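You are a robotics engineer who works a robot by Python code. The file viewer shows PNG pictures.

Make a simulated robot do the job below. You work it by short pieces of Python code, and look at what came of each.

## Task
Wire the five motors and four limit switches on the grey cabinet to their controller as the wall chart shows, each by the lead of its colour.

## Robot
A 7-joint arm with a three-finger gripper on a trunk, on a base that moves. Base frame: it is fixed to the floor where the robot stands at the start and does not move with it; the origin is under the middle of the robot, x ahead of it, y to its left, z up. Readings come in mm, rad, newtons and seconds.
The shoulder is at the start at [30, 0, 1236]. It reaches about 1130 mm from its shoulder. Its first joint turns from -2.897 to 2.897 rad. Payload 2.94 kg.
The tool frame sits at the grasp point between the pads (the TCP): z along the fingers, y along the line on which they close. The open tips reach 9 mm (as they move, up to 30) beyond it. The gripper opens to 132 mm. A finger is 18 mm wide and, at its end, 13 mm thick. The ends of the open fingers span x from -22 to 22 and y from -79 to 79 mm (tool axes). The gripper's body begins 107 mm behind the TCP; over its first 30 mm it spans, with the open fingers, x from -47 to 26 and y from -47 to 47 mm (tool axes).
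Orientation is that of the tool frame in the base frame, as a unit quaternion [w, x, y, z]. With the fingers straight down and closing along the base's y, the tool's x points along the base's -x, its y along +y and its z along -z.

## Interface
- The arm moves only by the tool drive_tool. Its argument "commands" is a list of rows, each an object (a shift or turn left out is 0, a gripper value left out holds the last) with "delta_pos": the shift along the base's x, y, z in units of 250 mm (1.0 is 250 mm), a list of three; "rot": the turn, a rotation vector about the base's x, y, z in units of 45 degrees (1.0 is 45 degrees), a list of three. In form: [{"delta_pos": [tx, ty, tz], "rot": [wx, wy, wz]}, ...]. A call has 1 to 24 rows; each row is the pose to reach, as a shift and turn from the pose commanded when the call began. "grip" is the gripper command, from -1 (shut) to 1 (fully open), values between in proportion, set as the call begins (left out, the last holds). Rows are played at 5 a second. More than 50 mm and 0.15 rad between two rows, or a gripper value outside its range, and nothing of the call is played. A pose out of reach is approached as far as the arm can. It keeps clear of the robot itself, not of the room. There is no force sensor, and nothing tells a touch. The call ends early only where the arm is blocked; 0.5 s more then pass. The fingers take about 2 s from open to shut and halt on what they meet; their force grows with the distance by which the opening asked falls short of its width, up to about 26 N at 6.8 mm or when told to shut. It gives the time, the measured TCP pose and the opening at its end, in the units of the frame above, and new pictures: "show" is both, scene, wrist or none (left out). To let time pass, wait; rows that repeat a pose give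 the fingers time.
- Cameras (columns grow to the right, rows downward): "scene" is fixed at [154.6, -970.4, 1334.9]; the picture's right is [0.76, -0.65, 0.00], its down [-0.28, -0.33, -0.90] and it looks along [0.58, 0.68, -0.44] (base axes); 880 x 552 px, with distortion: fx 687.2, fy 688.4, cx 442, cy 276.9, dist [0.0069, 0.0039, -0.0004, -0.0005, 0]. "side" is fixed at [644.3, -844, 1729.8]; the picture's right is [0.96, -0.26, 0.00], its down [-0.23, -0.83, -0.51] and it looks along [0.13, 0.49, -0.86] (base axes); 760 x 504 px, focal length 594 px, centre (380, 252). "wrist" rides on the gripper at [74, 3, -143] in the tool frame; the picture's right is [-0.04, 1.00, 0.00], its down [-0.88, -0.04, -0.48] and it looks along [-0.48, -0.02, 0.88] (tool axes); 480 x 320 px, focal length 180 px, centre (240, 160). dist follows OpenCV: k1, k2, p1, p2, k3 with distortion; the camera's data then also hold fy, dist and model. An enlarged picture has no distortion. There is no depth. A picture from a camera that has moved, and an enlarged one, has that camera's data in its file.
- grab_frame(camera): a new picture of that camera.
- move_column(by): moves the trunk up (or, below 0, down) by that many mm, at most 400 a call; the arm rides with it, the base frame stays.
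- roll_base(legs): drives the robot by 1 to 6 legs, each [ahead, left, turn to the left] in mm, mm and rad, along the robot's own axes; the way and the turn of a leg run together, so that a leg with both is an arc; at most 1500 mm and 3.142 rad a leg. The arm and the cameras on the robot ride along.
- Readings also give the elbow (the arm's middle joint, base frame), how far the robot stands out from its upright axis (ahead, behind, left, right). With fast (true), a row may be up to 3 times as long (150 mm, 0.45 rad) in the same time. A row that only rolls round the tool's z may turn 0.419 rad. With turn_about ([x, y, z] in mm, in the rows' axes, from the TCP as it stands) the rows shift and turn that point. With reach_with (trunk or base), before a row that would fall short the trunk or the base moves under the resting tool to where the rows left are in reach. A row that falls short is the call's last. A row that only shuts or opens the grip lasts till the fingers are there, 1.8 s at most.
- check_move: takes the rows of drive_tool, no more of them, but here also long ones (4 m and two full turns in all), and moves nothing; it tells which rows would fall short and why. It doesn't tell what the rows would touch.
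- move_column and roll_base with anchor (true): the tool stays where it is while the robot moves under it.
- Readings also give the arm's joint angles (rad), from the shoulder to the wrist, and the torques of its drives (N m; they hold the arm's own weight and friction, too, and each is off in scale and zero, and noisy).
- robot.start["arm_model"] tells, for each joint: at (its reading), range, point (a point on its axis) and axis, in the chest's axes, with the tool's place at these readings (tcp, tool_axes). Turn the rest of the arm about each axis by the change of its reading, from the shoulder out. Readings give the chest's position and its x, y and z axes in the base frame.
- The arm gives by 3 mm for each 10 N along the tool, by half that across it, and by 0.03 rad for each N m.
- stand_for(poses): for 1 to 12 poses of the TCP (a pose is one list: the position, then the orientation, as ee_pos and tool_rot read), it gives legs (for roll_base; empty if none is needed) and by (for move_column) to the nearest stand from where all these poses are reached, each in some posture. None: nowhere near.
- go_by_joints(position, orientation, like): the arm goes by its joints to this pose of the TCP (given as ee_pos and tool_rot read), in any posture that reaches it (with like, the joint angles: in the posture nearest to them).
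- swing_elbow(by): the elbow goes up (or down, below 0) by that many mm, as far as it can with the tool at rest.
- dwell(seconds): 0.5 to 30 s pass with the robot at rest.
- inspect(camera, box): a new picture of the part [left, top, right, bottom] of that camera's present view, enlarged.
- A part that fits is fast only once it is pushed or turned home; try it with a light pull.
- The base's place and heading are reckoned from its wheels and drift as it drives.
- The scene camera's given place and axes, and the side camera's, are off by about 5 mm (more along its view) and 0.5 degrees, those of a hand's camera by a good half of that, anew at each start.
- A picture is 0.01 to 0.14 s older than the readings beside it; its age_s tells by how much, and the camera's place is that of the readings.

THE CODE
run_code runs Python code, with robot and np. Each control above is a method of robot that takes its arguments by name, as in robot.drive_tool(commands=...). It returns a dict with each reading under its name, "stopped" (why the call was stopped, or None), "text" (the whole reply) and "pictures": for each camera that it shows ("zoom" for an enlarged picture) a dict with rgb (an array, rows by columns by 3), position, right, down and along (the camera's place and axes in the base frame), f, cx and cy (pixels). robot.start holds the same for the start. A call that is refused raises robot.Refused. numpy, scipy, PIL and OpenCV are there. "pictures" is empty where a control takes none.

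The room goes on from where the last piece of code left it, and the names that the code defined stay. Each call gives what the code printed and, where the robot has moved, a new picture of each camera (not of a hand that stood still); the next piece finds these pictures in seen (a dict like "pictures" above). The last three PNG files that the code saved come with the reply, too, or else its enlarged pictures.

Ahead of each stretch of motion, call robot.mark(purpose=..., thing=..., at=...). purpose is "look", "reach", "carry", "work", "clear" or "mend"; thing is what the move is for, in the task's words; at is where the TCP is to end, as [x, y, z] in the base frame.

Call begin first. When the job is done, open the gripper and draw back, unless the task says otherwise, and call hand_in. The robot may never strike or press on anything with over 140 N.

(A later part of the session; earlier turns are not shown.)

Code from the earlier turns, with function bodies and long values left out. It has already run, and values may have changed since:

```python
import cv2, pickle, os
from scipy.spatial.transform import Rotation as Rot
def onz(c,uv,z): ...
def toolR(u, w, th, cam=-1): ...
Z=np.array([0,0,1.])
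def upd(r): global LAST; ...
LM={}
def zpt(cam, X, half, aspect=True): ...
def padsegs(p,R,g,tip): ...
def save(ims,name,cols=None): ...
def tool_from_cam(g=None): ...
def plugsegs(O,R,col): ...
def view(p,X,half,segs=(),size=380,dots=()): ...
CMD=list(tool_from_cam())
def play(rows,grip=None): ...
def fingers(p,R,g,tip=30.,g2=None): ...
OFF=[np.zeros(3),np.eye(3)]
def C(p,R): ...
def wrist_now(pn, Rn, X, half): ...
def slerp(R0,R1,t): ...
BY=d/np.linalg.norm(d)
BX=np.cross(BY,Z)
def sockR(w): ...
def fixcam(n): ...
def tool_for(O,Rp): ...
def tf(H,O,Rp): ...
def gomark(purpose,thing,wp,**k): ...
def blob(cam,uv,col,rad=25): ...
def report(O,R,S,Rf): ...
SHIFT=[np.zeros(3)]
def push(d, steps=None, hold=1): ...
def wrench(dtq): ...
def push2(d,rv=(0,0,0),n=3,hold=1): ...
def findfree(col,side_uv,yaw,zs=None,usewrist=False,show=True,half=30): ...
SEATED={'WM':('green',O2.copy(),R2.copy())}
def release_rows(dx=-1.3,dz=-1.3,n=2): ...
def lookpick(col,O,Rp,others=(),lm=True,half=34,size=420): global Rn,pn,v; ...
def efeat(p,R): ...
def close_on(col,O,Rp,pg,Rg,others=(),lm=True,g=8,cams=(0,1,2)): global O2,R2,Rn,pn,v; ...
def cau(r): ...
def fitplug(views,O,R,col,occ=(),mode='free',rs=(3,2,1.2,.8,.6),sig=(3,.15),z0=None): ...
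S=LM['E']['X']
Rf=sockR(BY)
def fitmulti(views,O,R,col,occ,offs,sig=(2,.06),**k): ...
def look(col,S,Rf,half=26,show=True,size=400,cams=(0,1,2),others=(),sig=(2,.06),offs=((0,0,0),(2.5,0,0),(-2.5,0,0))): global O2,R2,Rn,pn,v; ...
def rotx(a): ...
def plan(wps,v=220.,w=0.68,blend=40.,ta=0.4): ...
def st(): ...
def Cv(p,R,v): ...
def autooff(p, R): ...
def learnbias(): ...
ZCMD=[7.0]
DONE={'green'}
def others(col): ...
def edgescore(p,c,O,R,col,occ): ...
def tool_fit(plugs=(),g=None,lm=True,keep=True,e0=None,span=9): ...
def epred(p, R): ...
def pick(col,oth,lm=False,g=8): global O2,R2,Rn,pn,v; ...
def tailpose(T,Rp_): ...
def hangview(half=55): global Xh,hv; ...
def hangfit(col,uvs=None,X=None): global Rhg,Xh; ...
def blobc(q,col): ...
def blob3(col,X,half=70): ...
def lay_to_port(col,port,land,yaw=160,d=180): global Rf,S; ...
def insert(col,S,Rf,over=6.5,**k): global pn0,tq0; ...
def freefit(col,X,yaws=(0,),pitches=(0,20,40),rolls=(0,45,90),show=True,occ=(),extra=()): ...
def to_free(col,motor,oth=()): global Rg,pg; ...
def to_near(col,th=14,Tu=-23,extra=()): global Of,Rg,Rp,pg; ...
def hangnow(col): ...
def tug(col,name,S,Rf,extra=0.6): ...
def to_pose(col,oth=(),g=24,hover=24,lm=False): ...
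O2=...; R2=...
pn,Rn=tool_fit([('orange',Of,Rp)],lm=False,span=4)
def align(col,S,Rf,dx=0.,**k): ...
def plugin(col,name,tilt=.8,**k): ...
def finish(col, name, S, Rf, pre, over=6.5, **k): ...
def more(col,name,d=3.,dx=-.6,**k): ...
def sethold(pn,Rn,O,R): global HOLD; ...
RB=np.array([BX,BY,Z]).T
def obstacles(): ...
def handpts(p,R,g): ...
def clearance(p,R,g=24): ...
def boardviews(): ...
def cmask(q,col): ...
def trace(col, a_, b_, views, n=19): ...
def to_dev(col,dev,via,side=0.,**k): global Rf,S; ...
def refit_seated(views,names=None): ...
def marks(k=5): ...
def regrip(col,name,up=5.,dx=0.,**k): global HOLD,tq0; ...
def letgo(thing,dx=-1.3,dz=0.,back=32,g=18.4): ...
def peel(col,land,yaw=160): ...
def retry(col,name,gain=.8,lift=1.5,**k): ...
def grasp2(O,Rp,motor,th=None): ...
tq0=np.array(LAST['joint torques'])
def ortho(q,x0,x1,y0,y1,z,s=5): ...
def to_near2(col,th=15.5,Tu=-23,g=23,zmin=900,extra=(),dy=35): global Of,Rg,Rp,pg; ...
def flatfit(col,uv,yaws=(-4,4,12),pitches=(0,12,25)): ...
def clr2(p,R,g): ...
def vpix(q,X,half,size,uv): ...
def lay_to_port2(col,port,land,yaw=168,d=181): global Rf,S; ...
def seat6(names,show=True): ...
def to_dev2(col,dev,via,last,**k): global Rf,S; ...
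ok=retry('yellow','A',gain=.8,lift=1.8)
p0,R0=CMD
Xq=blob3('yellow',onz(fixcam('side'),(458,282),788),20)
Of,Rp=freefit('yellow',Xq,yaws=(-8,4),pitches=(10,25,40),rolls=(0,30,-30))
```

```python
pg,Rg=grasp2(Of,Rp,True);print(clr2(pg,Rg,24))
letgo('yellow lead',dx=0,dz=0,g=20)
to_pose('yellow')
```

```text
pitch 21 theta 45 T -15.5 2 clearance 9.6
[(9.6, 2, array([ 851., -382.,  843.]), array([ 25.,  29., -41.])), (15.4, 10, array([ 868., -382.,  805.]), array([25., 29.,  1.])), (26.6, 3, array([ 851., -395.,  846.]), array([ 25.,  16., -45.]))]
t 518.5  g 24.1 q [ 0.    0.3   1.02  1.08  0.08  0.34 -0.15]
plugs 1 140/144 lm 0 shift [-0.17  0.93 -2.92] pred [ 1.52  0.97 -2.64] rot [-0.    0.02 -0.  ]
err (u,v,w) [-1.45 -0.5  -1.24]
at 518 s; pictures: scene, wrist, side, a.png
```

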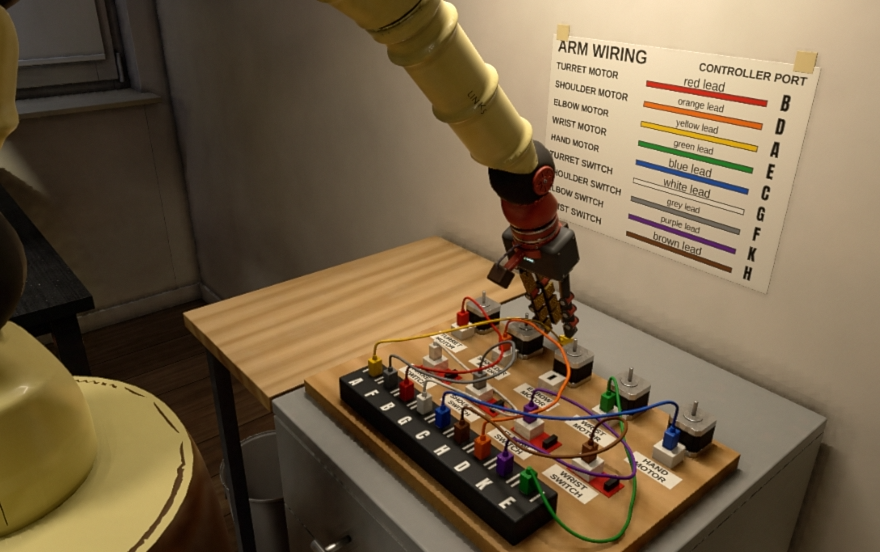

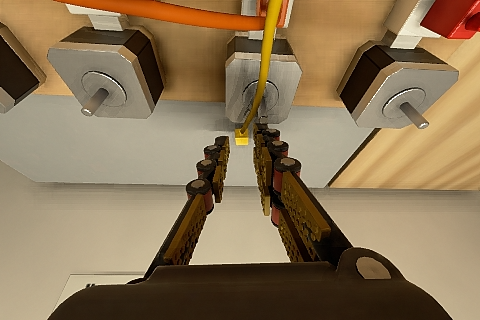

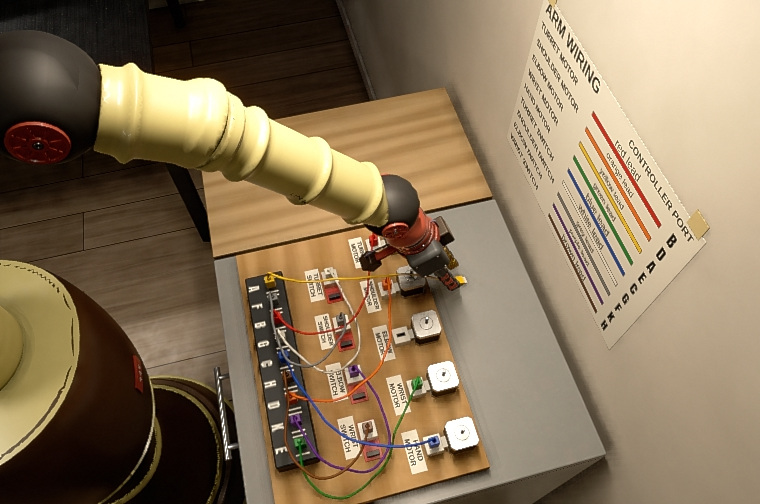

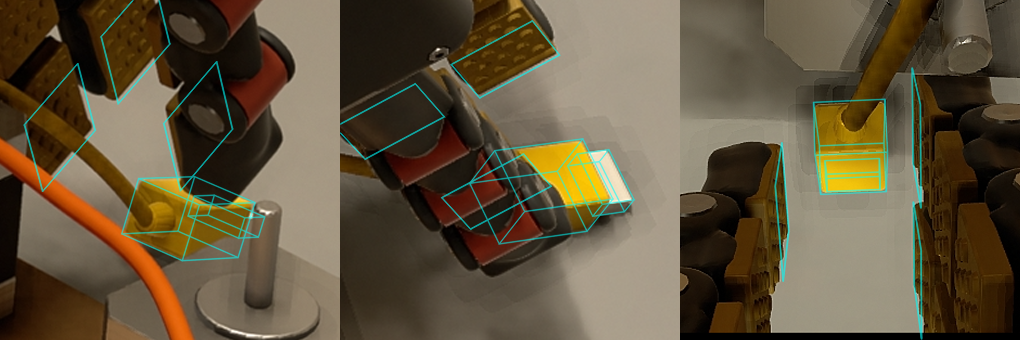

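```python
ok=pick('yellow',[]);print(ok)
```

```text
off [-3.5   0.49 -3.78] [ 0.02  0.16 -0.1 ]
t 519.8  g 24.1 q [ 0.    0.35  1.01  1.04  0.08  0.31 -0.15]
plugs 1 137/143 lm 0 shift [ 0.42  0.96 -3.65] pred [-0.17  0.93 -2.92] rot [-0.    0.02 -0.  ]
err (u,v,z) [-1.35  0.5   1.71]
off [-4.17  0.96 -1.7 ] [ 0.1  -0.28 -0.2 ]
width 15.3
plugs 0 0/0 lm 0 shift [ 0.42  0.96 -3.65] pred [ 0.42  0.96 -3.65] rot [0. 0. 0.]
plug moved [-0.31  1.14 -0.11] [ 0.15 -0.36 -0.25] {'inl': [88], 'n': [94]}
tip in plug frame [-15.73   0.11   0.01]
off [-5.44  2.11 -3.51] [ 0.19 -0.02 -0.17]
True
at 521 s; pictures: scene, wrist, side, a.png
```

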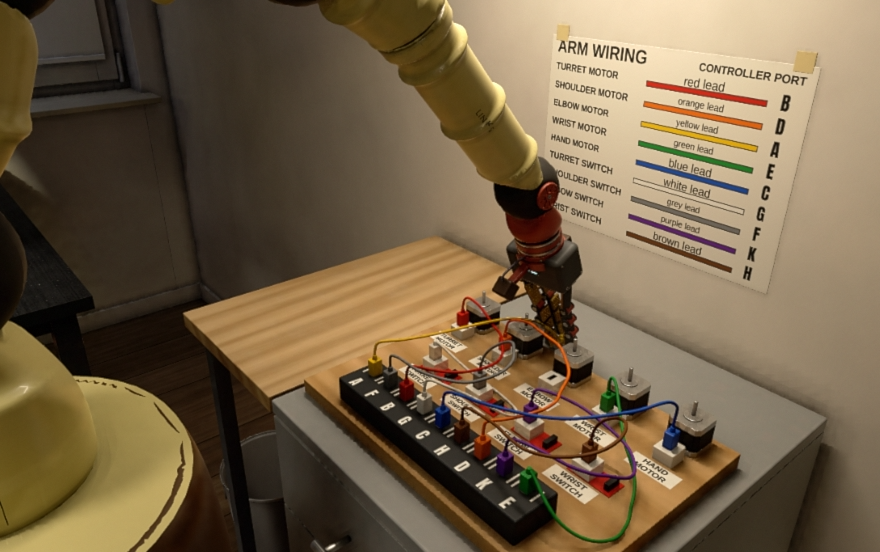

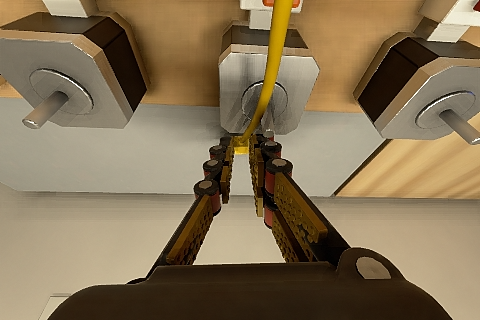

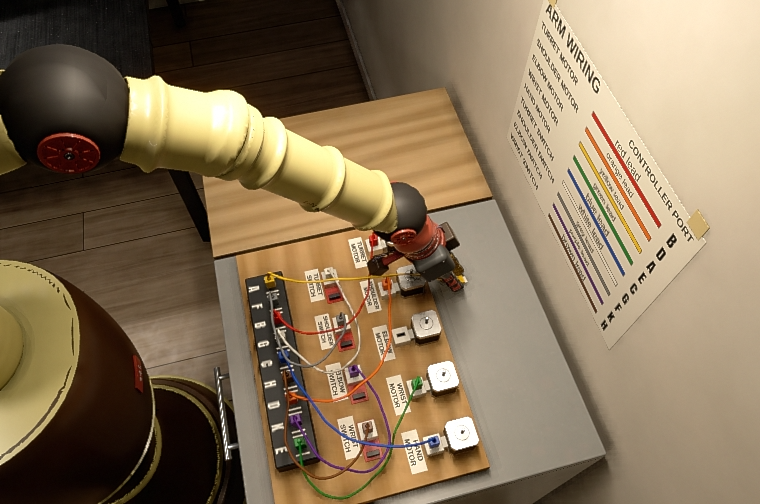

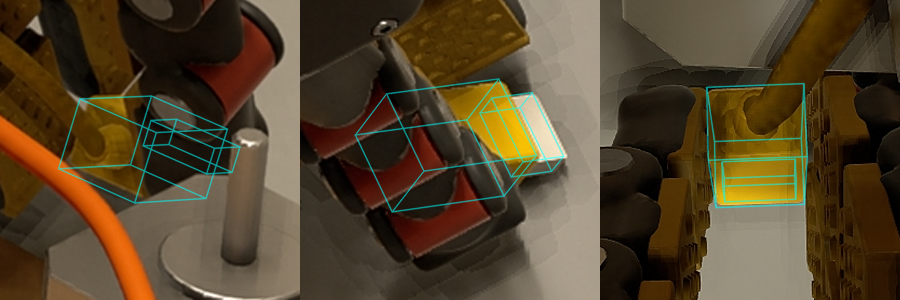

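```python
S=LM['EM']['X'];Rf=sockR(BY)
for d in((24,-3,66),(24,-1,40),(12,0,35),(-2.5,0,30)):
    p_,R_=tool_for(S+np.array(d,float),Rf);print(d,clr2(p_,R_,15.3)[0])
k=dict(others=[SEATED[n] for n in ('WM','ES','HM','SS')])
to_dev2('yellow','EM',[((884,-412,910),.05),((838,-468,965),.62)],[((24,-3,68),100),((22,-1,40),60),((-2.5,0,30),50)],**k)
```

```text
(24, -3, 66) (32.3, 5, array([ 821., -488.,  891.]), array([ -9., -21.,  30.]))
(24, -1, 40) (6.9, 5, array([ 821., -486.,  865.]), array([ -9., -21.,  30.]))
(12, 0, 35) (7.8, 5, array([ 809., -485.,  860.]), array([ -9., -21.,  30.]))
(-2.5, 0, 30) (17.5, 4, array([ 795., -485.,  855.]), array([ -9., -21.,  30.]))
t 526.8  g 15.3 q [-0.21  0.44  0.83  1.16 -0.87  1.13 -0.78]
plugs 4 517/629 lm 6 shift [ 1.46  2.87 -3.07] pred [ 0.93  2.19 -1.68] rot [ 0.06  0.18 -0.12]
in-hand change [ 0.76 -0.06 -0.27] [-0.29  0.1   0.29] {'inl': [123, 67, 89], 'n': [149, 67, 92]} tip [-16.49   0.33   0.26]
nose tip off [-3.49 -0.71 20.83] front face [-3.39 -0.73 28.83] rot [0.16 0.69 0.11]
at 527 s; pictures: scene, wrist, side, a.png
```

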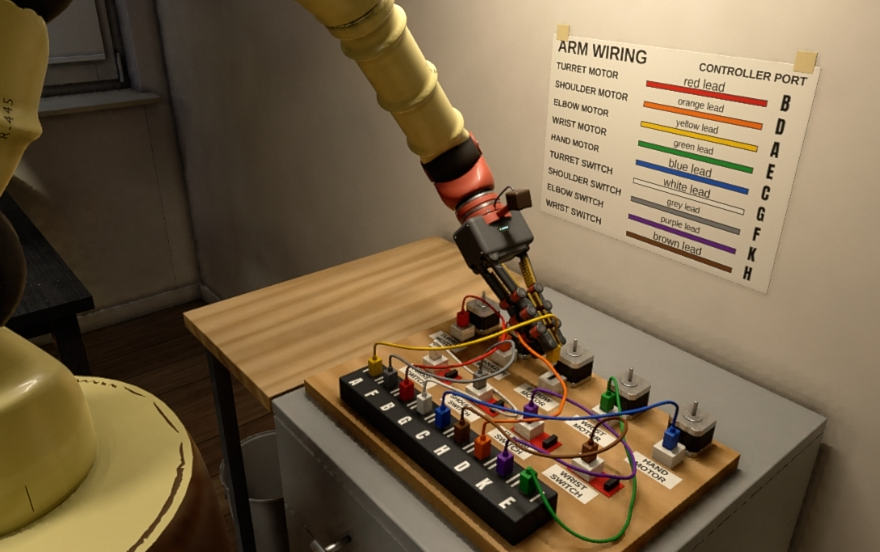

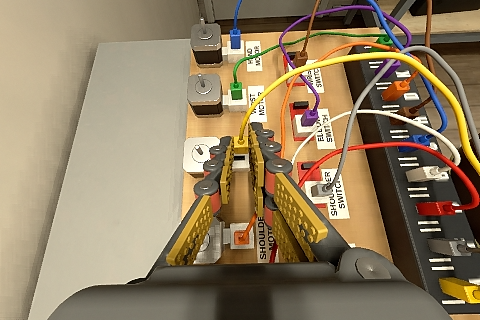

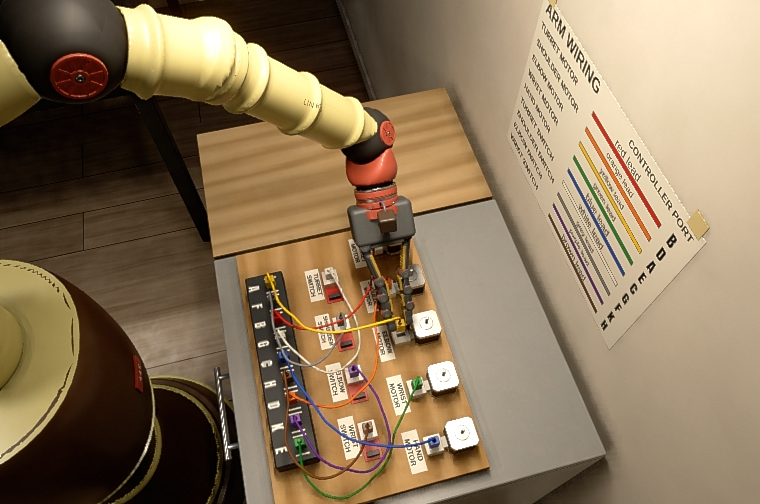

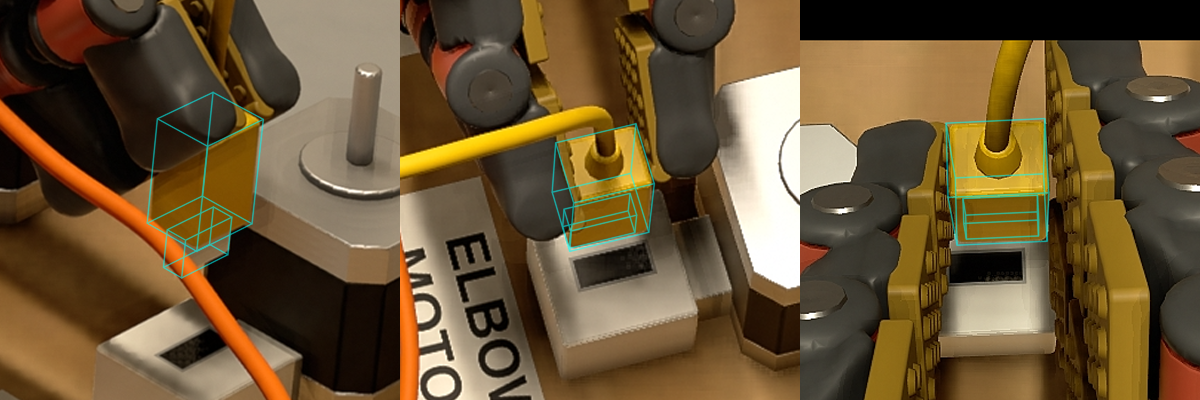

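```python
col='yellow'
align(col,S,rotx(.8)@Rf,dx=-1.5,show=False,**k)
e=O2+8*R2[:,0]-S
if np.abs(e[:2]).max()<2.8 and .3<e[2]<5:
    sethold(pn,Rn,O2,R2);robot.mark(purpose='work',thing='yellow lead',at=[float(a) for a in pn-[0,0,e[2]+8]])
    tq0=np.array(LAST['joint torques']);pn0=pn.copy();p0,R0=CMD;l=np.array([-e[0],-e[1],0])*.8
    play([(p0+l-[0,0,d],R0) for d in(max(e[2]-1.2,0)*.5,max(e[2]-1.2,.1),e[2]+1.2,e[2]+3.5)])
    look(col,S,Rf,offs=[(0,0,0)],**k);e2=O2+8*R2[:,0]-S;print('force',wrench(np.array(LAST['joint torques'])-tq0))
    if e2[2]<-.8 and np.abs(e2[:2]).max()<1.1:
        tilt=Rot.from_matrix(R2@Rf.T).as_rotvec()@BX*57.3
        push2([-1.0,float(np.clip(-.6+.35*tilt,-1.5,.5)),-(4.5+7.5)],(0.7,0,0),n=4,hold=1)
        look(col,S,Rf,offs=[(0,0,0),(-1.5,0,0)],**k);print('force',wrench(np.array(LAST['joint torques'])-tq0),'hand moved',pn-pn0)
        ZCMD[0]=(e[2]+8+7.5)+(pn-pn0)[2];print(ZCMD)
else: look(col,S,Rf,**k)
```

```text
off [-3.95  2.87 -2.5 ] [ 0.25  0.4  -0.17]
t 528.4  g 15.3 q [-0.21  0.47  0.84  1.14 -0.88  1.11 -0.75]
plugs 4 520/648 lm 5 shift [ 0.26  2.29 -2.65] pred [ 1.45  2.85 -3.03] rot [-0.    0.29 -0.1 ]
in-hand change [ 0.01 -0.03 -0.05] [-0.45 -0.34 -0.23] {'inl': [112, 64, 93], 'n': [148, 67, 93]} tip [-16.49   0.25   0.41]
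nose tip off [ 0.86 -0.67  2.94] front face [ 0.79 -0.78 10.94] rot [-0.01 -0.51  0.32]
plugs 4 507/646 lm 6 shift [ 1.26  1.4  -2.27] pred [ 0.48  2.39 -2.72] rot [ 0.01  0.31 -0.1 ]
in-hand change [ 0.01 -0.    0.05] [-0.08 -0.34 -0.17] {'inl': [100, 64, 93], 'n': [119, 67, 93]} tip [-16.5    0.25   0.46]
nose tip off [-0.16  0.08 -1.65] front face [-0.26 -0.06  6.35] rot [ 1.03 -0.74  0.12]
force [0.47 0.04 2.44]
plugs 4 497/648 lm 5 shift [ 1.35  0.91 -2.47] pred [ 0.45  2.38 -2.71] rot [-0.    0.24 -0.15]
in-hand change [-0.07 -0.02  0.05] [-0.36 -0.49 -0.21] {'inl': [98, 64, 92], 'n': [102, 67, 93]} tip [-16.42   0.25   0.5 ]
nose tip off [-0.19  0.25 -8.27] front face [-0.3   0.02 -0.27] rot [ 1.59 -0.79  0.54]
force [ 0.06 -1.53 13.41] hand moved [ -1.31   0.56 -11.17]
[np.float64(7.276013111231805)]
at 531 s; pictures: scene, wrist, side, a.png
```

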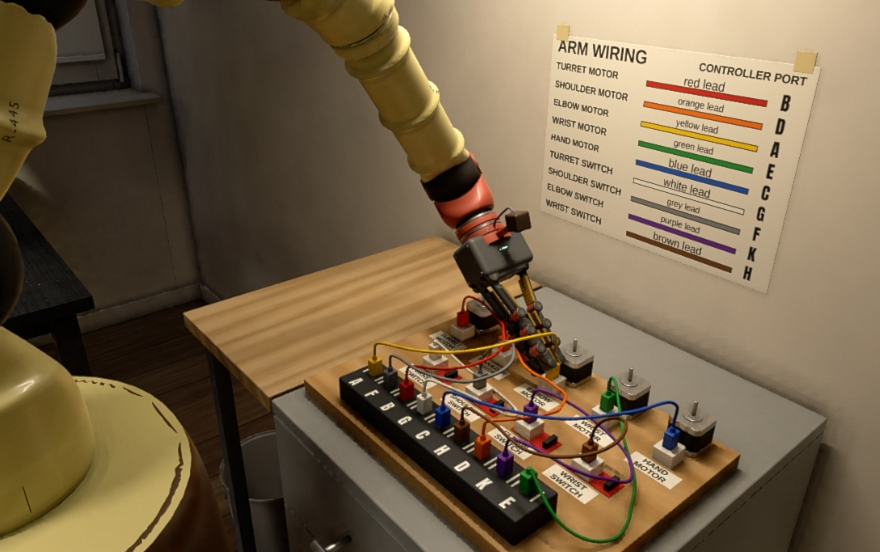

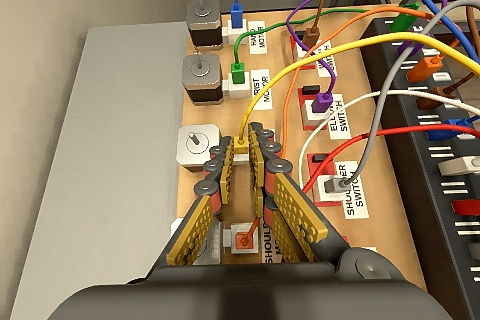

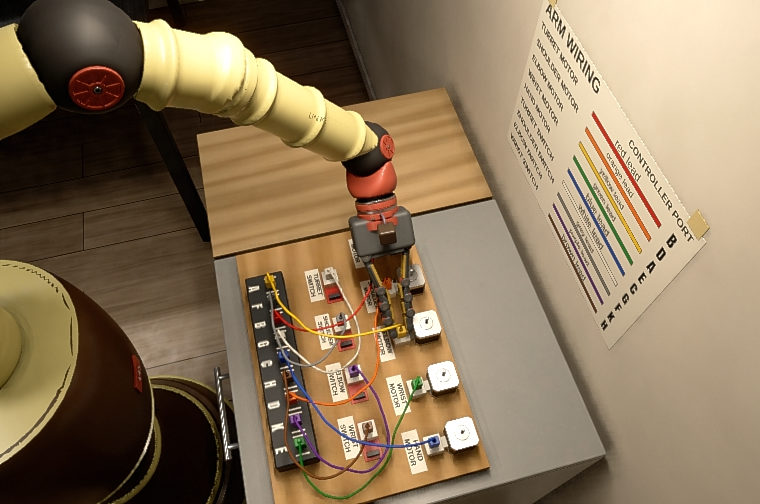

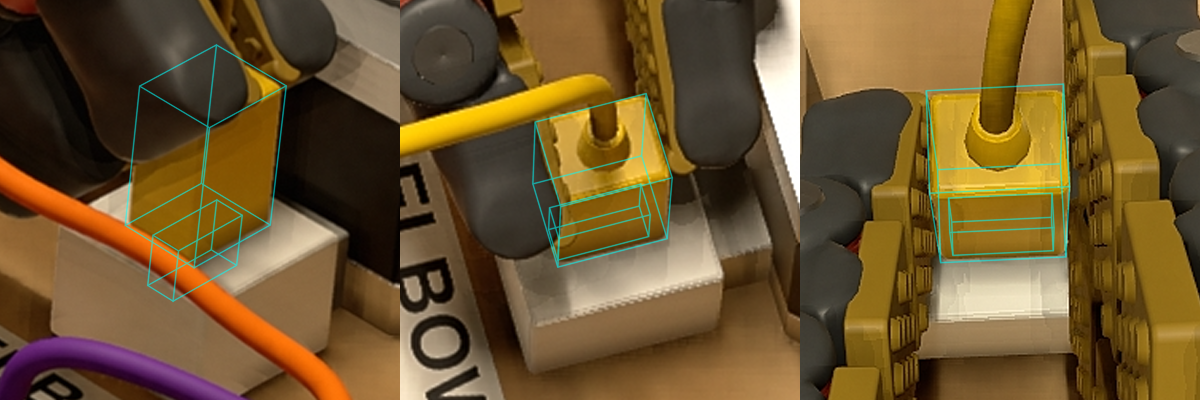

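```python
ZCMD[0]=6.2;print(tug('yellow','EM',S,Rf,0.6))
seat6(['A','F','B','G','C','H','D','K','E','TS','SS','ES','WS','TM','SM','WM','HM'],show=False)
ims=[]
for n in ['A','F','B','G','C','H','D','K','E','TS','SS','ES','WS','TM','SM','EM','WM','HM']:
    X=LM[n]['X']+[0,0,7];q=zpt('scene',X,20);im=view(q,X,19,(),250).copy();cv2.putText(im,n,(4,18),0,.6,(0,255,255),2);ims.append(im)
save(ims,'c',cols=5)
```

```text
plugs 0 0/0 lm 6 shift [ 0.26  2.78 -1.09] pred [ 0.45  2.37 -2.7 ] rot [-0.08  0.19 -0.07]
in-hand change [ 0.19  0.08 -0.02] [-0.11 -0.44 -0.01] {'inl': [100, 64, 94], 'n': [103, 67, 94]} tip [-16.68   0.21   0.56]
nose tip off [-0.21  0.25 -8.42] front face [-0.3   0.1  -0.42] rot [ 1.06 -0.65  0.37]
pull [ 1.47 -2.38  1.97]
True
A yellow [ 0.18 -0.27  0.04] [-0.98 -0.32 -1.04] {'inl': [137, 138], 'n': [138, 144]}
F grey [0.25 0.19 0.15] [ 0.78 -1.2  -0.29] {'inl': [47, 32], 'n': [137, 143]}
B red [ 0.13  0.45 -0.41] [-0.67  0.43  1.3 ] {'inl': [137, 49], 'n': [137, 143]}
G white [ 0.22 -0.26 -0.05] [-1.01 -0.12 -2.04] {'inl': [133, 120], 'n': [137, 143]}
C blue [-0.35 -0.53  0.55] [-0.61  1.45  0.85] {'inl': [136, 103], 'n': [136, 144]}
H brown [-0.45 -0.19  0.24] [-0.03  0.21 -0.97] {'inl': [112, 60], 'n': [136, 144]}
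D orange [-0.17 -0.03  0.02] [-0.11 -0.32 -1.25] {'inl': [136, 108], 'n': [136, 143]}
K purple [ 0.07 -0.06  0.11] [-0.07  0.78 -0.54] {'inl': [111, 99], 'n': [136, 144]}
E green [ 0.33  0.09 -0.02] [-0.12 -0.01 -1.74] {'inl': [93, 106], 'n': [135, 143]}
TS white [-0.   -0.13 -0.22] [-0.71  0.34 -0.7 ] {'inl': [89, 88], 'n': [137, 145]}
SS grey [ 0.34 -0.06 -0.24] [-0.37  0.57  0.27] {'inl': [114, 113], 'n': [135, 144]}
ES purple [ 0.32  0.04 -0.23] [0.49 0.37 0.54] {'inl': [102, 93], 'n': [135, 144]}
WS brown [ 0.11 -0.13 -0.12] [0.47 0.34 0.47] {'inl': [110, 124], 'n': [136, 144]}
TM red [ 0.34  0.72 -0.7 ] [-0.75  0.53  1.  ] {'inl': [135, 15], 'n': [135, 142]}
SM orange [-0.06  0.12 -0.21] [ 0.03 -0.49  0.42] {'inl': [85, 109], 'n': [135, 142]}
WM green [-0.24 -0.03  0.36] [-0.83  1.38 -0.1 ] {'inl': [132, 118], 'n': [135, 143]}
HM blue [-0.71 -0.2   0.43] [ 0.31 -0.37  0.85] {'inl': [136, 78], 'n': [136, 144]}
at 531 s; pictures: scene, wrist, side, c.png
```

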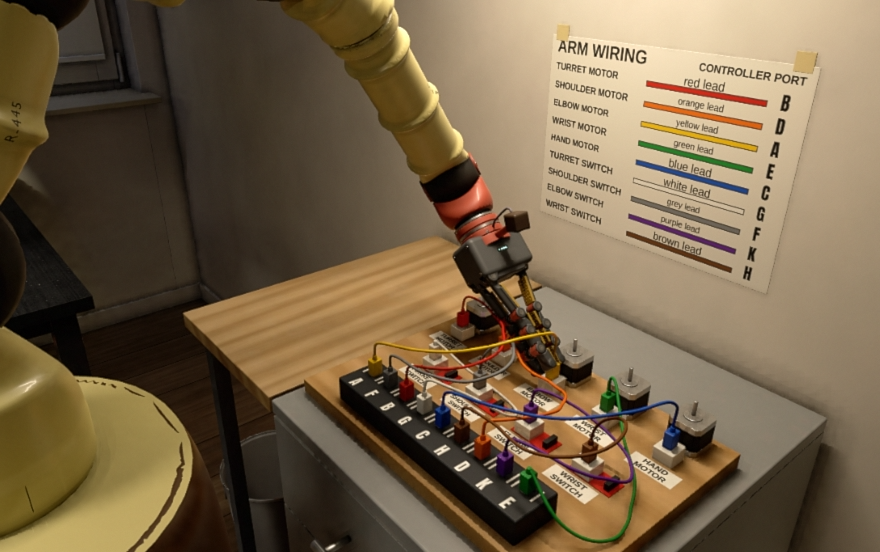

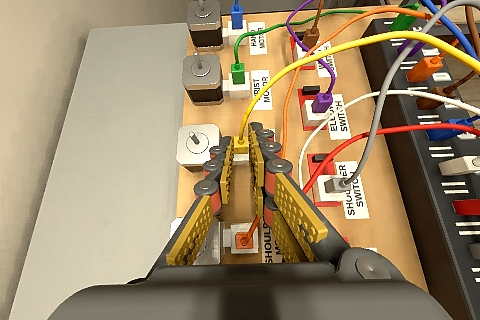

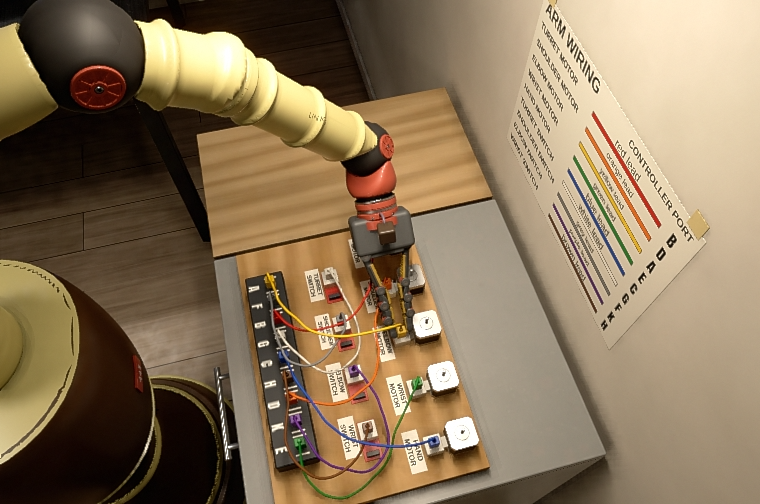

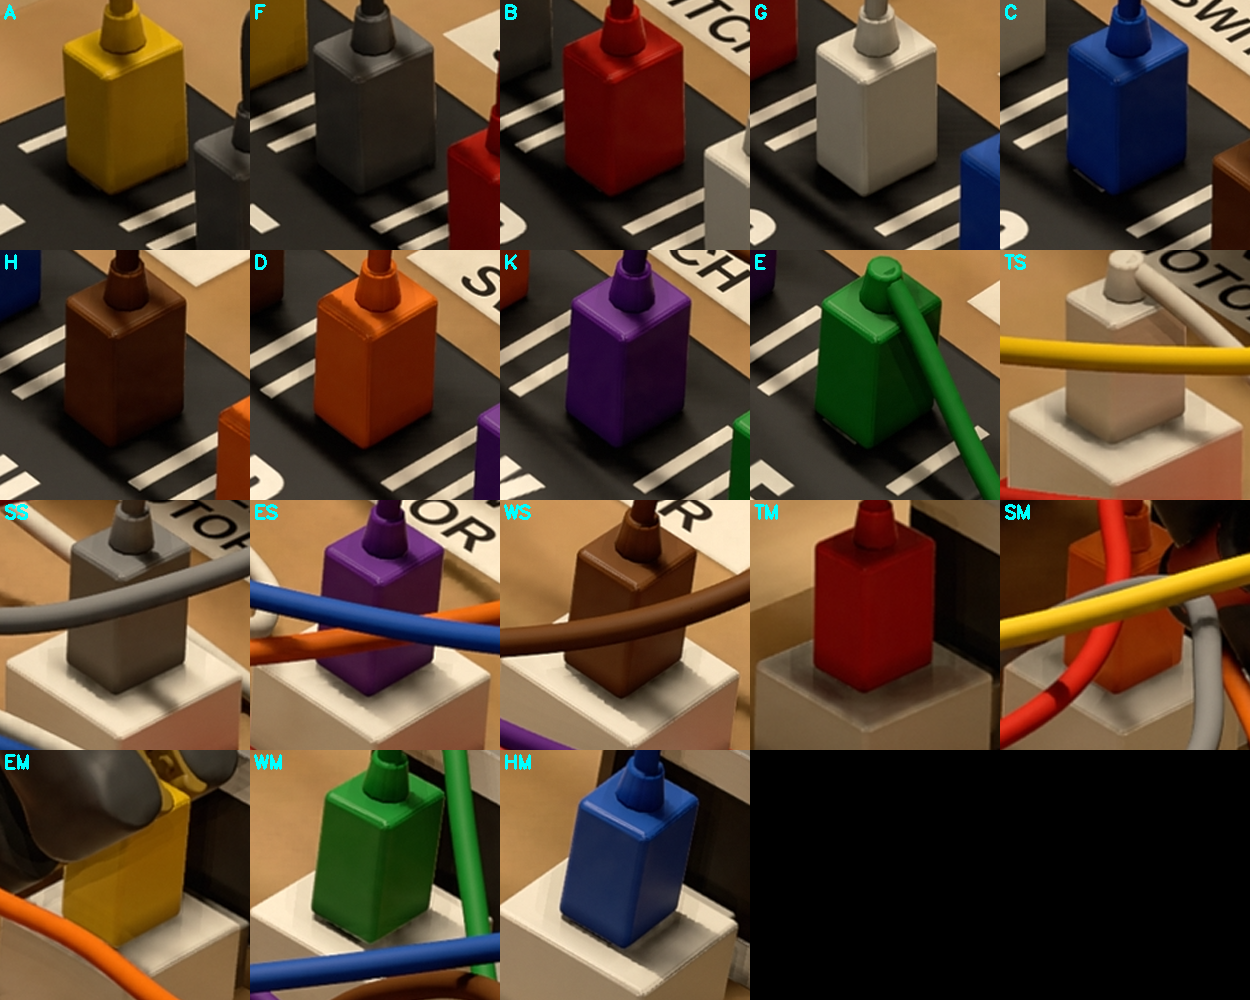

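```python
RP=toolR(-Z,BY,87)
def ptip(n,d): return LM[n]['X']+BX*d[0]+BY*(6.5+d[1])+Z*(22+d[2])-RP[:,2]*30,RP
def quat(R): return [*map(float,np.roll(Rot.from_matrix(R).as_quat(),1))]
RC=toolR(-Z,-BX,65);RC=RC if RC[0,0]<0 else RC@np.diag([-1,-1,1.])
print(RP,RC)
pC=LM['C']['X']+Z*13-BX*1.0+RC[:,0]*6.5-RC[:,2]*30
for p_,R_ in (ptip('WM',(0,0,0)),ptip('HM',(0,0,0)),(pC,RC),(pC-RC[:,2]*90,RC)):
    print(p_,robot.stand_for(poses=[[*map(float,p_),*quat(R_)]])['text'][:80].replace('\n',' '))
print(clr2(*ptip('WM',(0,0,-1)),8.5)[0],clr2(*ptip('WM',(0,0,5)),14)[0])
```

```text
[[-0.02 -1.   -0.  ]
 [-1.    0.02 -0.05]
 [ 0.05 -0.   -1.  ]] [[-0.91  0.02  0.42]
 [ 0.02  1.   -0.01]
 [-0.42  0.   -0.91]]
[ 775.05 -572.76  868.01] legs: [] by: 0.0
[ 773.04 -663.17  868.01] legs: [] by: 0.0
[ 566.45 -485.59  869.44] legs: [] by: 0.0
[ 528.42 -484.75  951.01] legs: [] by: 0.0
(3.9, 6, array([ 792., -566.,  837.]), array([ -9., -17.,  30.])) (4.7, 6, array([ 795., -566.,  843.]), array([ -9., -20.,  30.]))
at 531 s; pictures: scene, wrist, side
```

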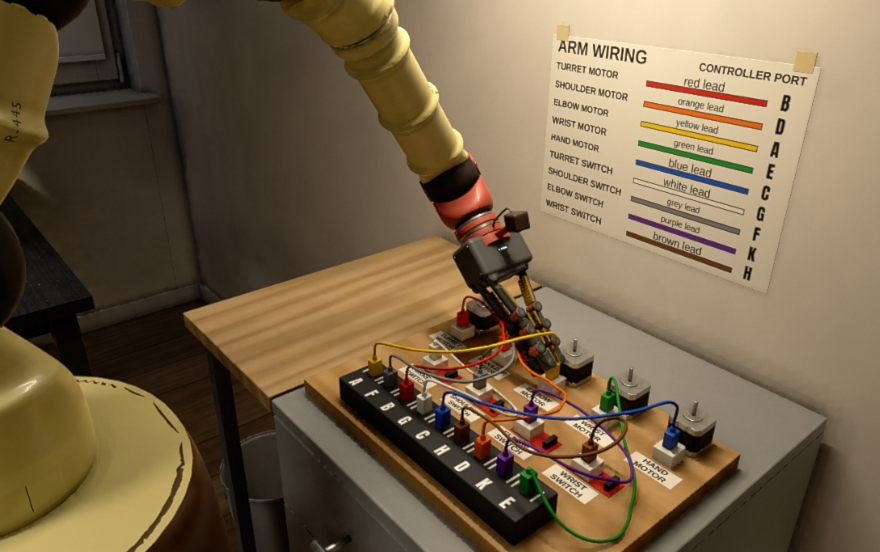

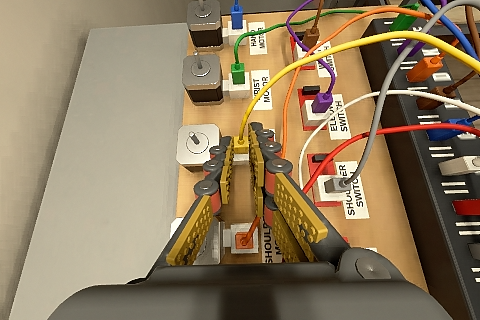

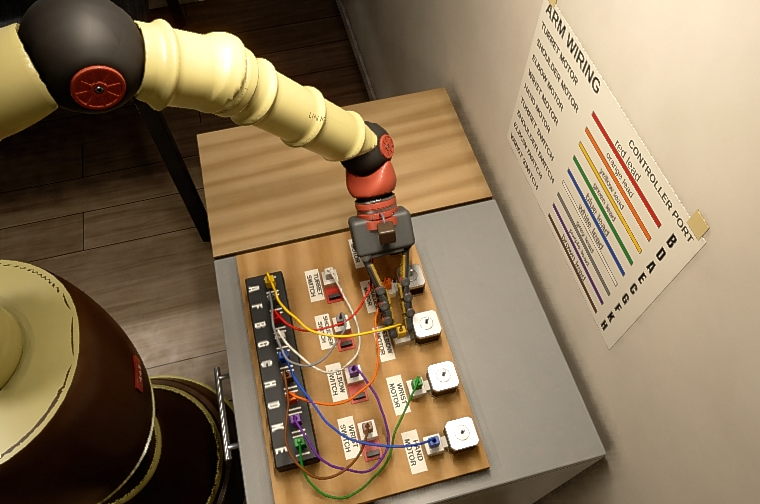

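```python
letgo('yellow lead',dx=-0.8,dz=-.5,g=18.4,back=48);DONE.add('yellow');st()
seat6(['EM','SM','WM','HM'])
```

```text
t 533.5  g 18.2 q [-0.26  0.44  0.81  1.15 -0.83  1.16 -0.77]
EM yellow [-0.4  -0.   -0.01] [-1.19 -0.95  1.19] {'inl': [118, 142], 'n': [135, 142]}
SM orange [-0.14  0.07 -0.2 ] [-0.23 -0.17  0.53] {'inl': [103, 72], 'n': [135, 142]}
WM green [-0.25 -0.04  0.35] [-0.94  1.53 -0.02] {'inl': [132, 118], 'n': [135, 143]}
HM blue [-0.8  -0.23  0.49] [ 0.25 -0.08  0.76] {'inl': [136, 74], 'n': [136, 144]}
at 534 s; pictures: scene, wrist, side, c.png
```

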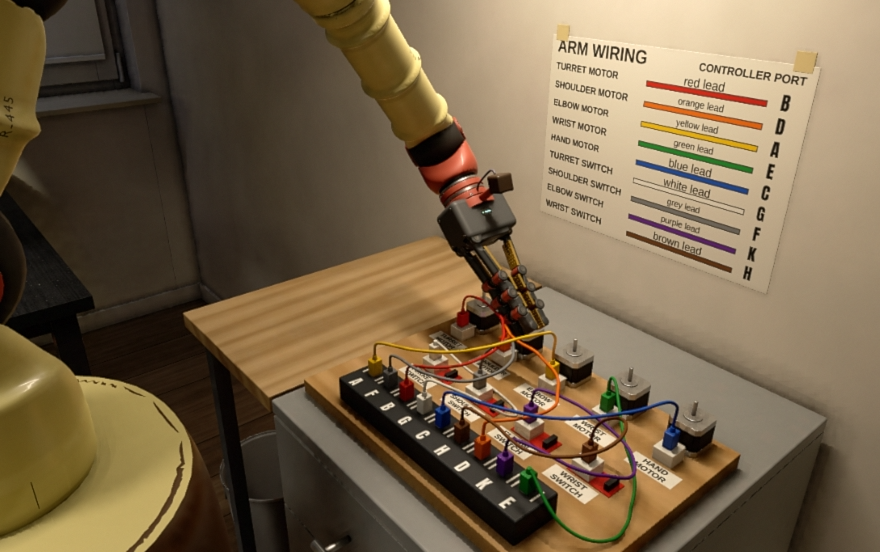

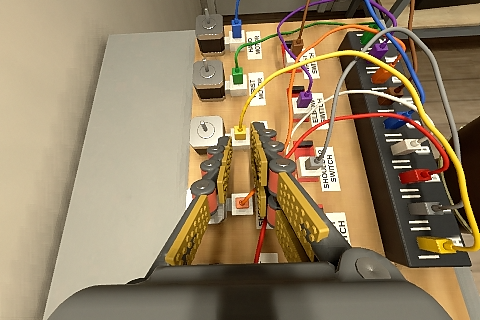

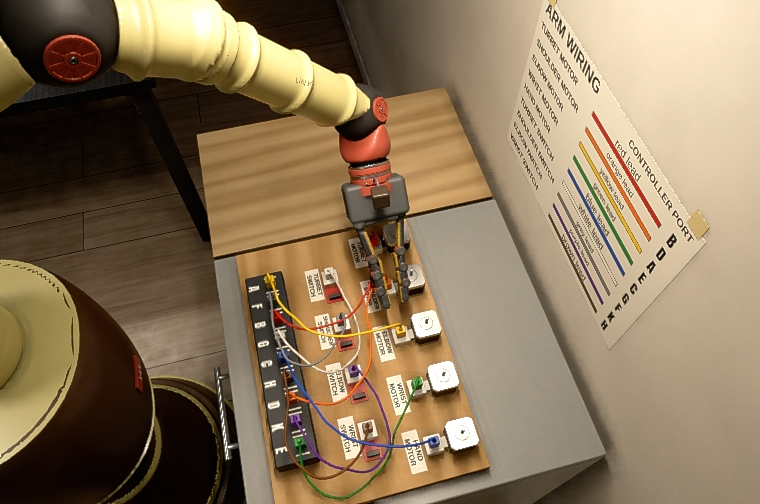

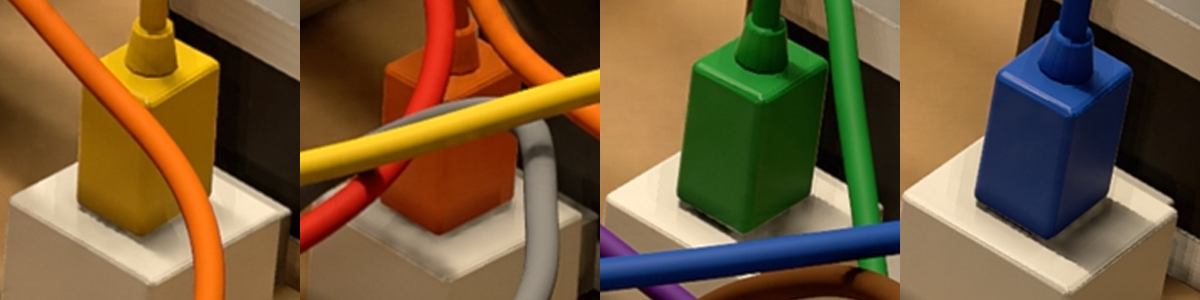

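```python
def plook(n,oth,size=400):
    global pn,Rn
    pn,Rn=tool_fit([SEATED[n]]+[SEATED[m] for m in oth]);T=LM[n]['X']+[0,0,22]
    vs=[zpt('scene',T,35),zpt('side',T,35),wrist_now(pn,Rn,T,30)];col,O,R=SEATED[n]
    save([view(q,T,28,padsegs(pn,Rn,LAST['grip_width'],30)+plugsegs(O,R,col)[:12],size) for q in vs],'a')
    print('tip rel. to aim',RB.T@(pn-ptip(n,(0,0,0))[0]),'width',LAST['grip_width'])
def upd_seated(names):
    for n in names:
        col=SEATED[n][0];S_=LM[n]['X'];X=S_+[0,0,8];vs=[zpt('scene',X,22),zpt('side',X,22)]
        O,R,info=fitmulti(vs,S_,sockR(BY),col,[(S_,RB,(-13,-13,-18),(13,13,-.4))],[(0,0,0),(-1,0,0)],rs=(1.5,1,.7,.6),sig=(.8,.04));SEATED[n]=(col,O,R)
upd_seated(['EM','WM','HM','ES','WS','C','H','G','D'])
p0,R0=CMD;pe,_=ptip('WM',(0,0,6));autooff(pe,RP);OFF[0]=OFF[0]+[-1,0,0];print(OFF[0])
wp=[(p0+[6,0,48],slerp(R0,RP,.3)),C(*ptip('WM',(3,62,78))),Cv(*ptip('WM',(1,27,17)),90),Cv(*ptip('WM',(0,0,7)),40)]
gomark('mend','green lead',wp,grip=14.5,v=150,blend=20)
plook('WM',['HM','WS','ES'])
```

```text
[-3.71  3.3  -2.19]
t 538.0  g 14.5 q [ 0.24  0.36  0.74  1.24 -0.07  0.78 -1.74]
plugs 4 313/513 lm 4 shift [ 0.37 -0.75 -1.15] pred [ 0.58  2.1  -1.69] rot [ 0.08  0.13 -0.09]
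tip rel. to aim [ 0.   -2.79  7.85] width 14.5
at 538 s; pictures: scene, wrist, side, a.png
```

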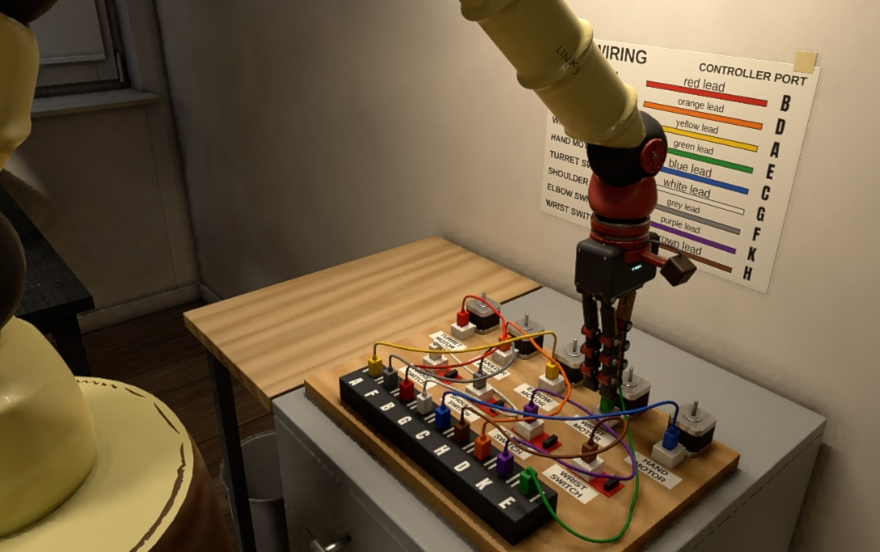

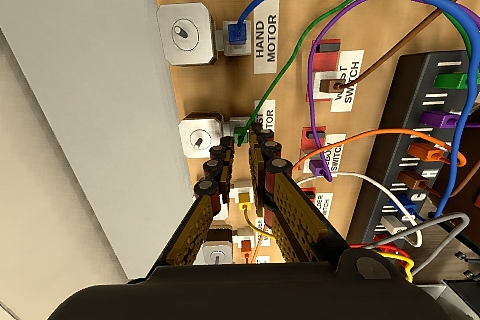

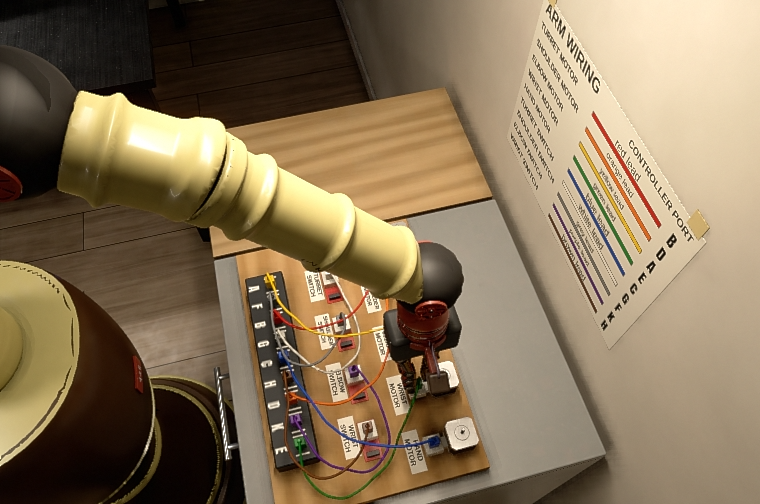

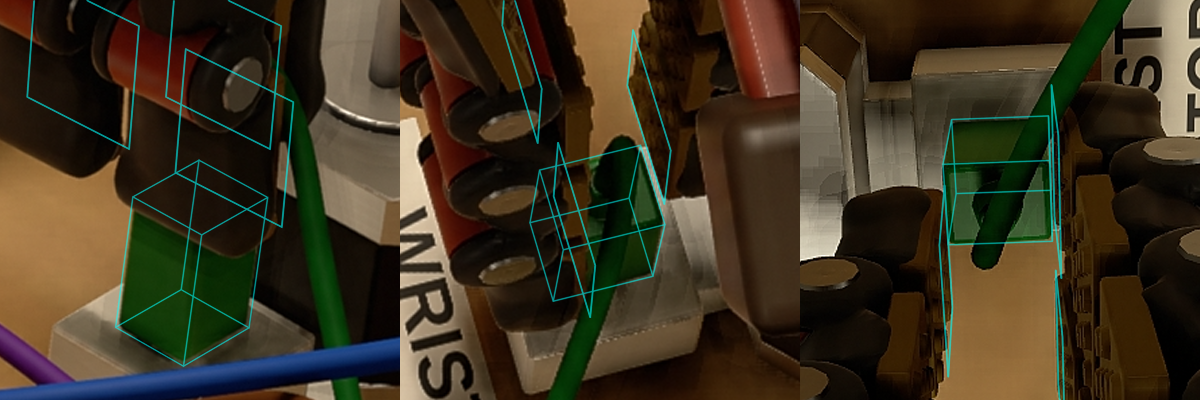

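```python
def seatfit(n):
    col=SEATED[n][0];S_=LM[n]['X'];X=S_+[0,0,8];vs=[zpt('scene',X,22),zpt('side',X,22)]
    p,R=tool_from_cam();p=p+SHIFT[0]
    occ=[(S_,RB,(-13,-13,-18),(13,13,-.4))]+fingers(p,R,LAST['grip_width'])
    O,R,info=fitmulti(vs,S_,sockR(BY),col,occ,[(0,0,0),(-1,0,0)],rs=(1.5,1,.7,.6),sig=(.5,.04))
    print(n,col,O-S_,Rot.from_matrix(R@sockR(BY).T).as_rotvec()*57.3,info);return [view(q,X+[0,0,6],24,(),400) for q in vs]
def press(n,depth=5.5,gain=.8):
    global tq0
    col=SEATED[n][0];p0,R0=CMD;e=pn-ptip(n,(SEATED[n][1][0]-LM[n]['X'][0],0,0))[0];l=np.array([-e[0],-e[1],0])*gain;h=e[2]
    robot.mark(purpose='mend',thing=col+' lead',at=[float(a) for a in ptip(n,(0,0,0))[0]])
    play([(p0+l*.6-[0,0,(h-3)*.3],R0),(p0+l-[0,0,(h-3)*.6],R0),(p0+l-[0,0,h-3],R0),(p0+l-[0,0,h-2.5],R0)],grip=8.5)
    tq0=np.array(LAST['joint torques']);print('width',LAST['grip_width'])
    play([(p0+l-[0,0,h+d],R0) for d in (0,depth*.5,depth,depth)])
    print('force',wrench(np.array(LAST['joint torques'])-tq0),'width',LAST['grip_width'])
    save(seatfit(n),'b');plook(n,[m for m in ('WM','HM','WS','ES') if m!=n])
press('WM')
```

```text
width 8.4
force [-4.17  0.79 10.87] width 8.4
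WM green [0.22 0.12 0.09] [ 1.05  1.79 -0.73] {'inl': [79, 44], 'n': [79, 50]}
plugs 4 249/483 lm 5 shift [ 0.08 -1.34 -0.23] pred [ 0.37 -0.75 -1.15] rot [ 0.06  0.08 -0.04]
tip rel. to aim [ 0.78 -0.68  0.06] width 8.4
at 540 s; pictures: scene, wrist, side, b.png, a.png
```

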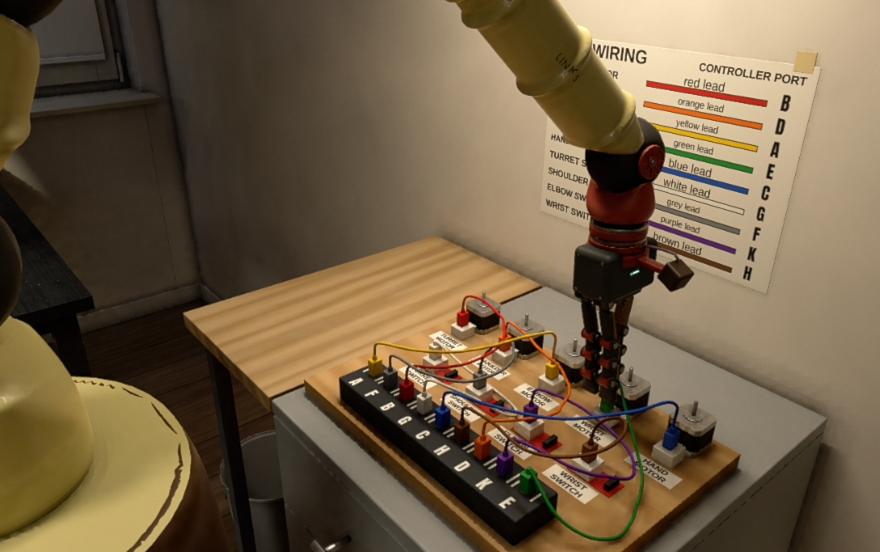

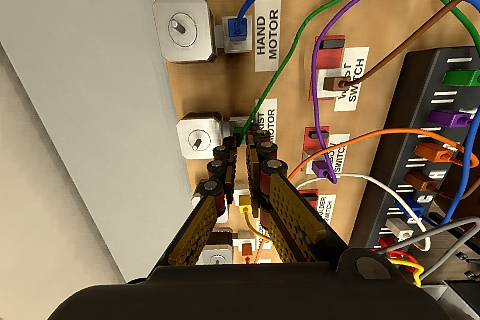

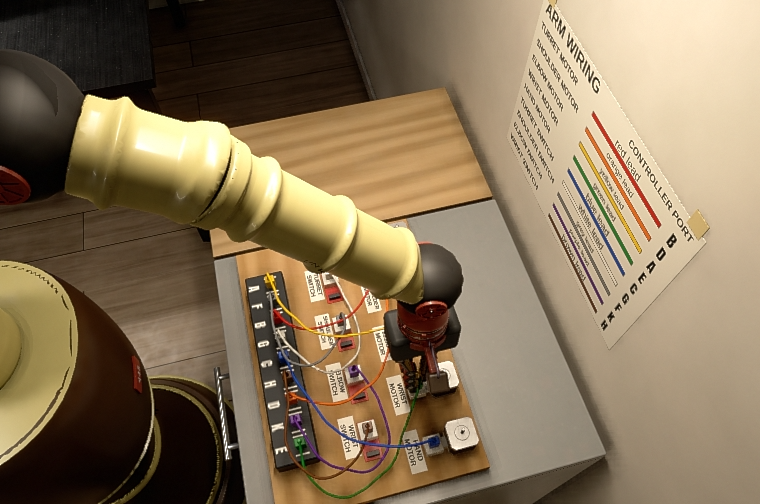

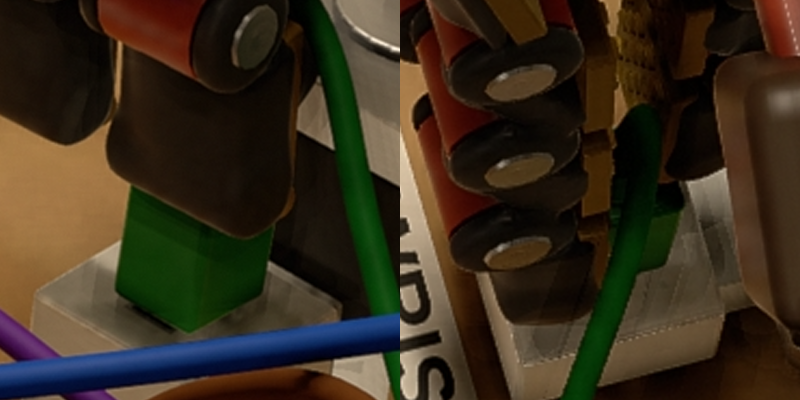

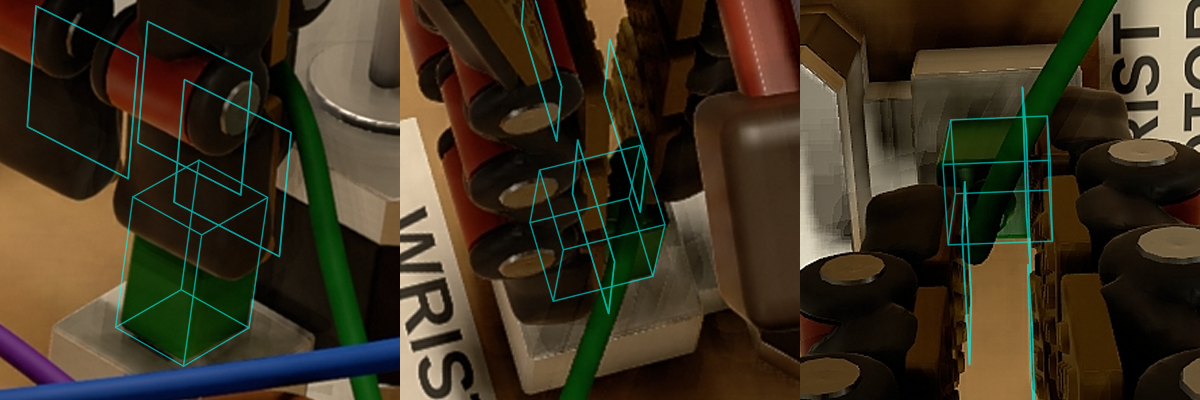

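```python
p0,R0=CMD
play([(p0+[-.7,0,-1.5],R0),(p0+[-1.3,0,-2.8],R0),(p0+[-1.3,0,-2.8],R0)])
print('force',wrench(np.array(LAST['joint torques'])-tq0),'width',LAST['grip_width'])
save(seatfit('WM'),'b')
```

```text
force [-4.79  0.16 12.66] width 8.4
WM green [ 0.2   0.11 -0.  ] [ 0.25  1.54 -0.58] {'inl': [80, 45], 'n': [80, 49]}
at 541 s; pictures: scene, wrist, side, b.png
```

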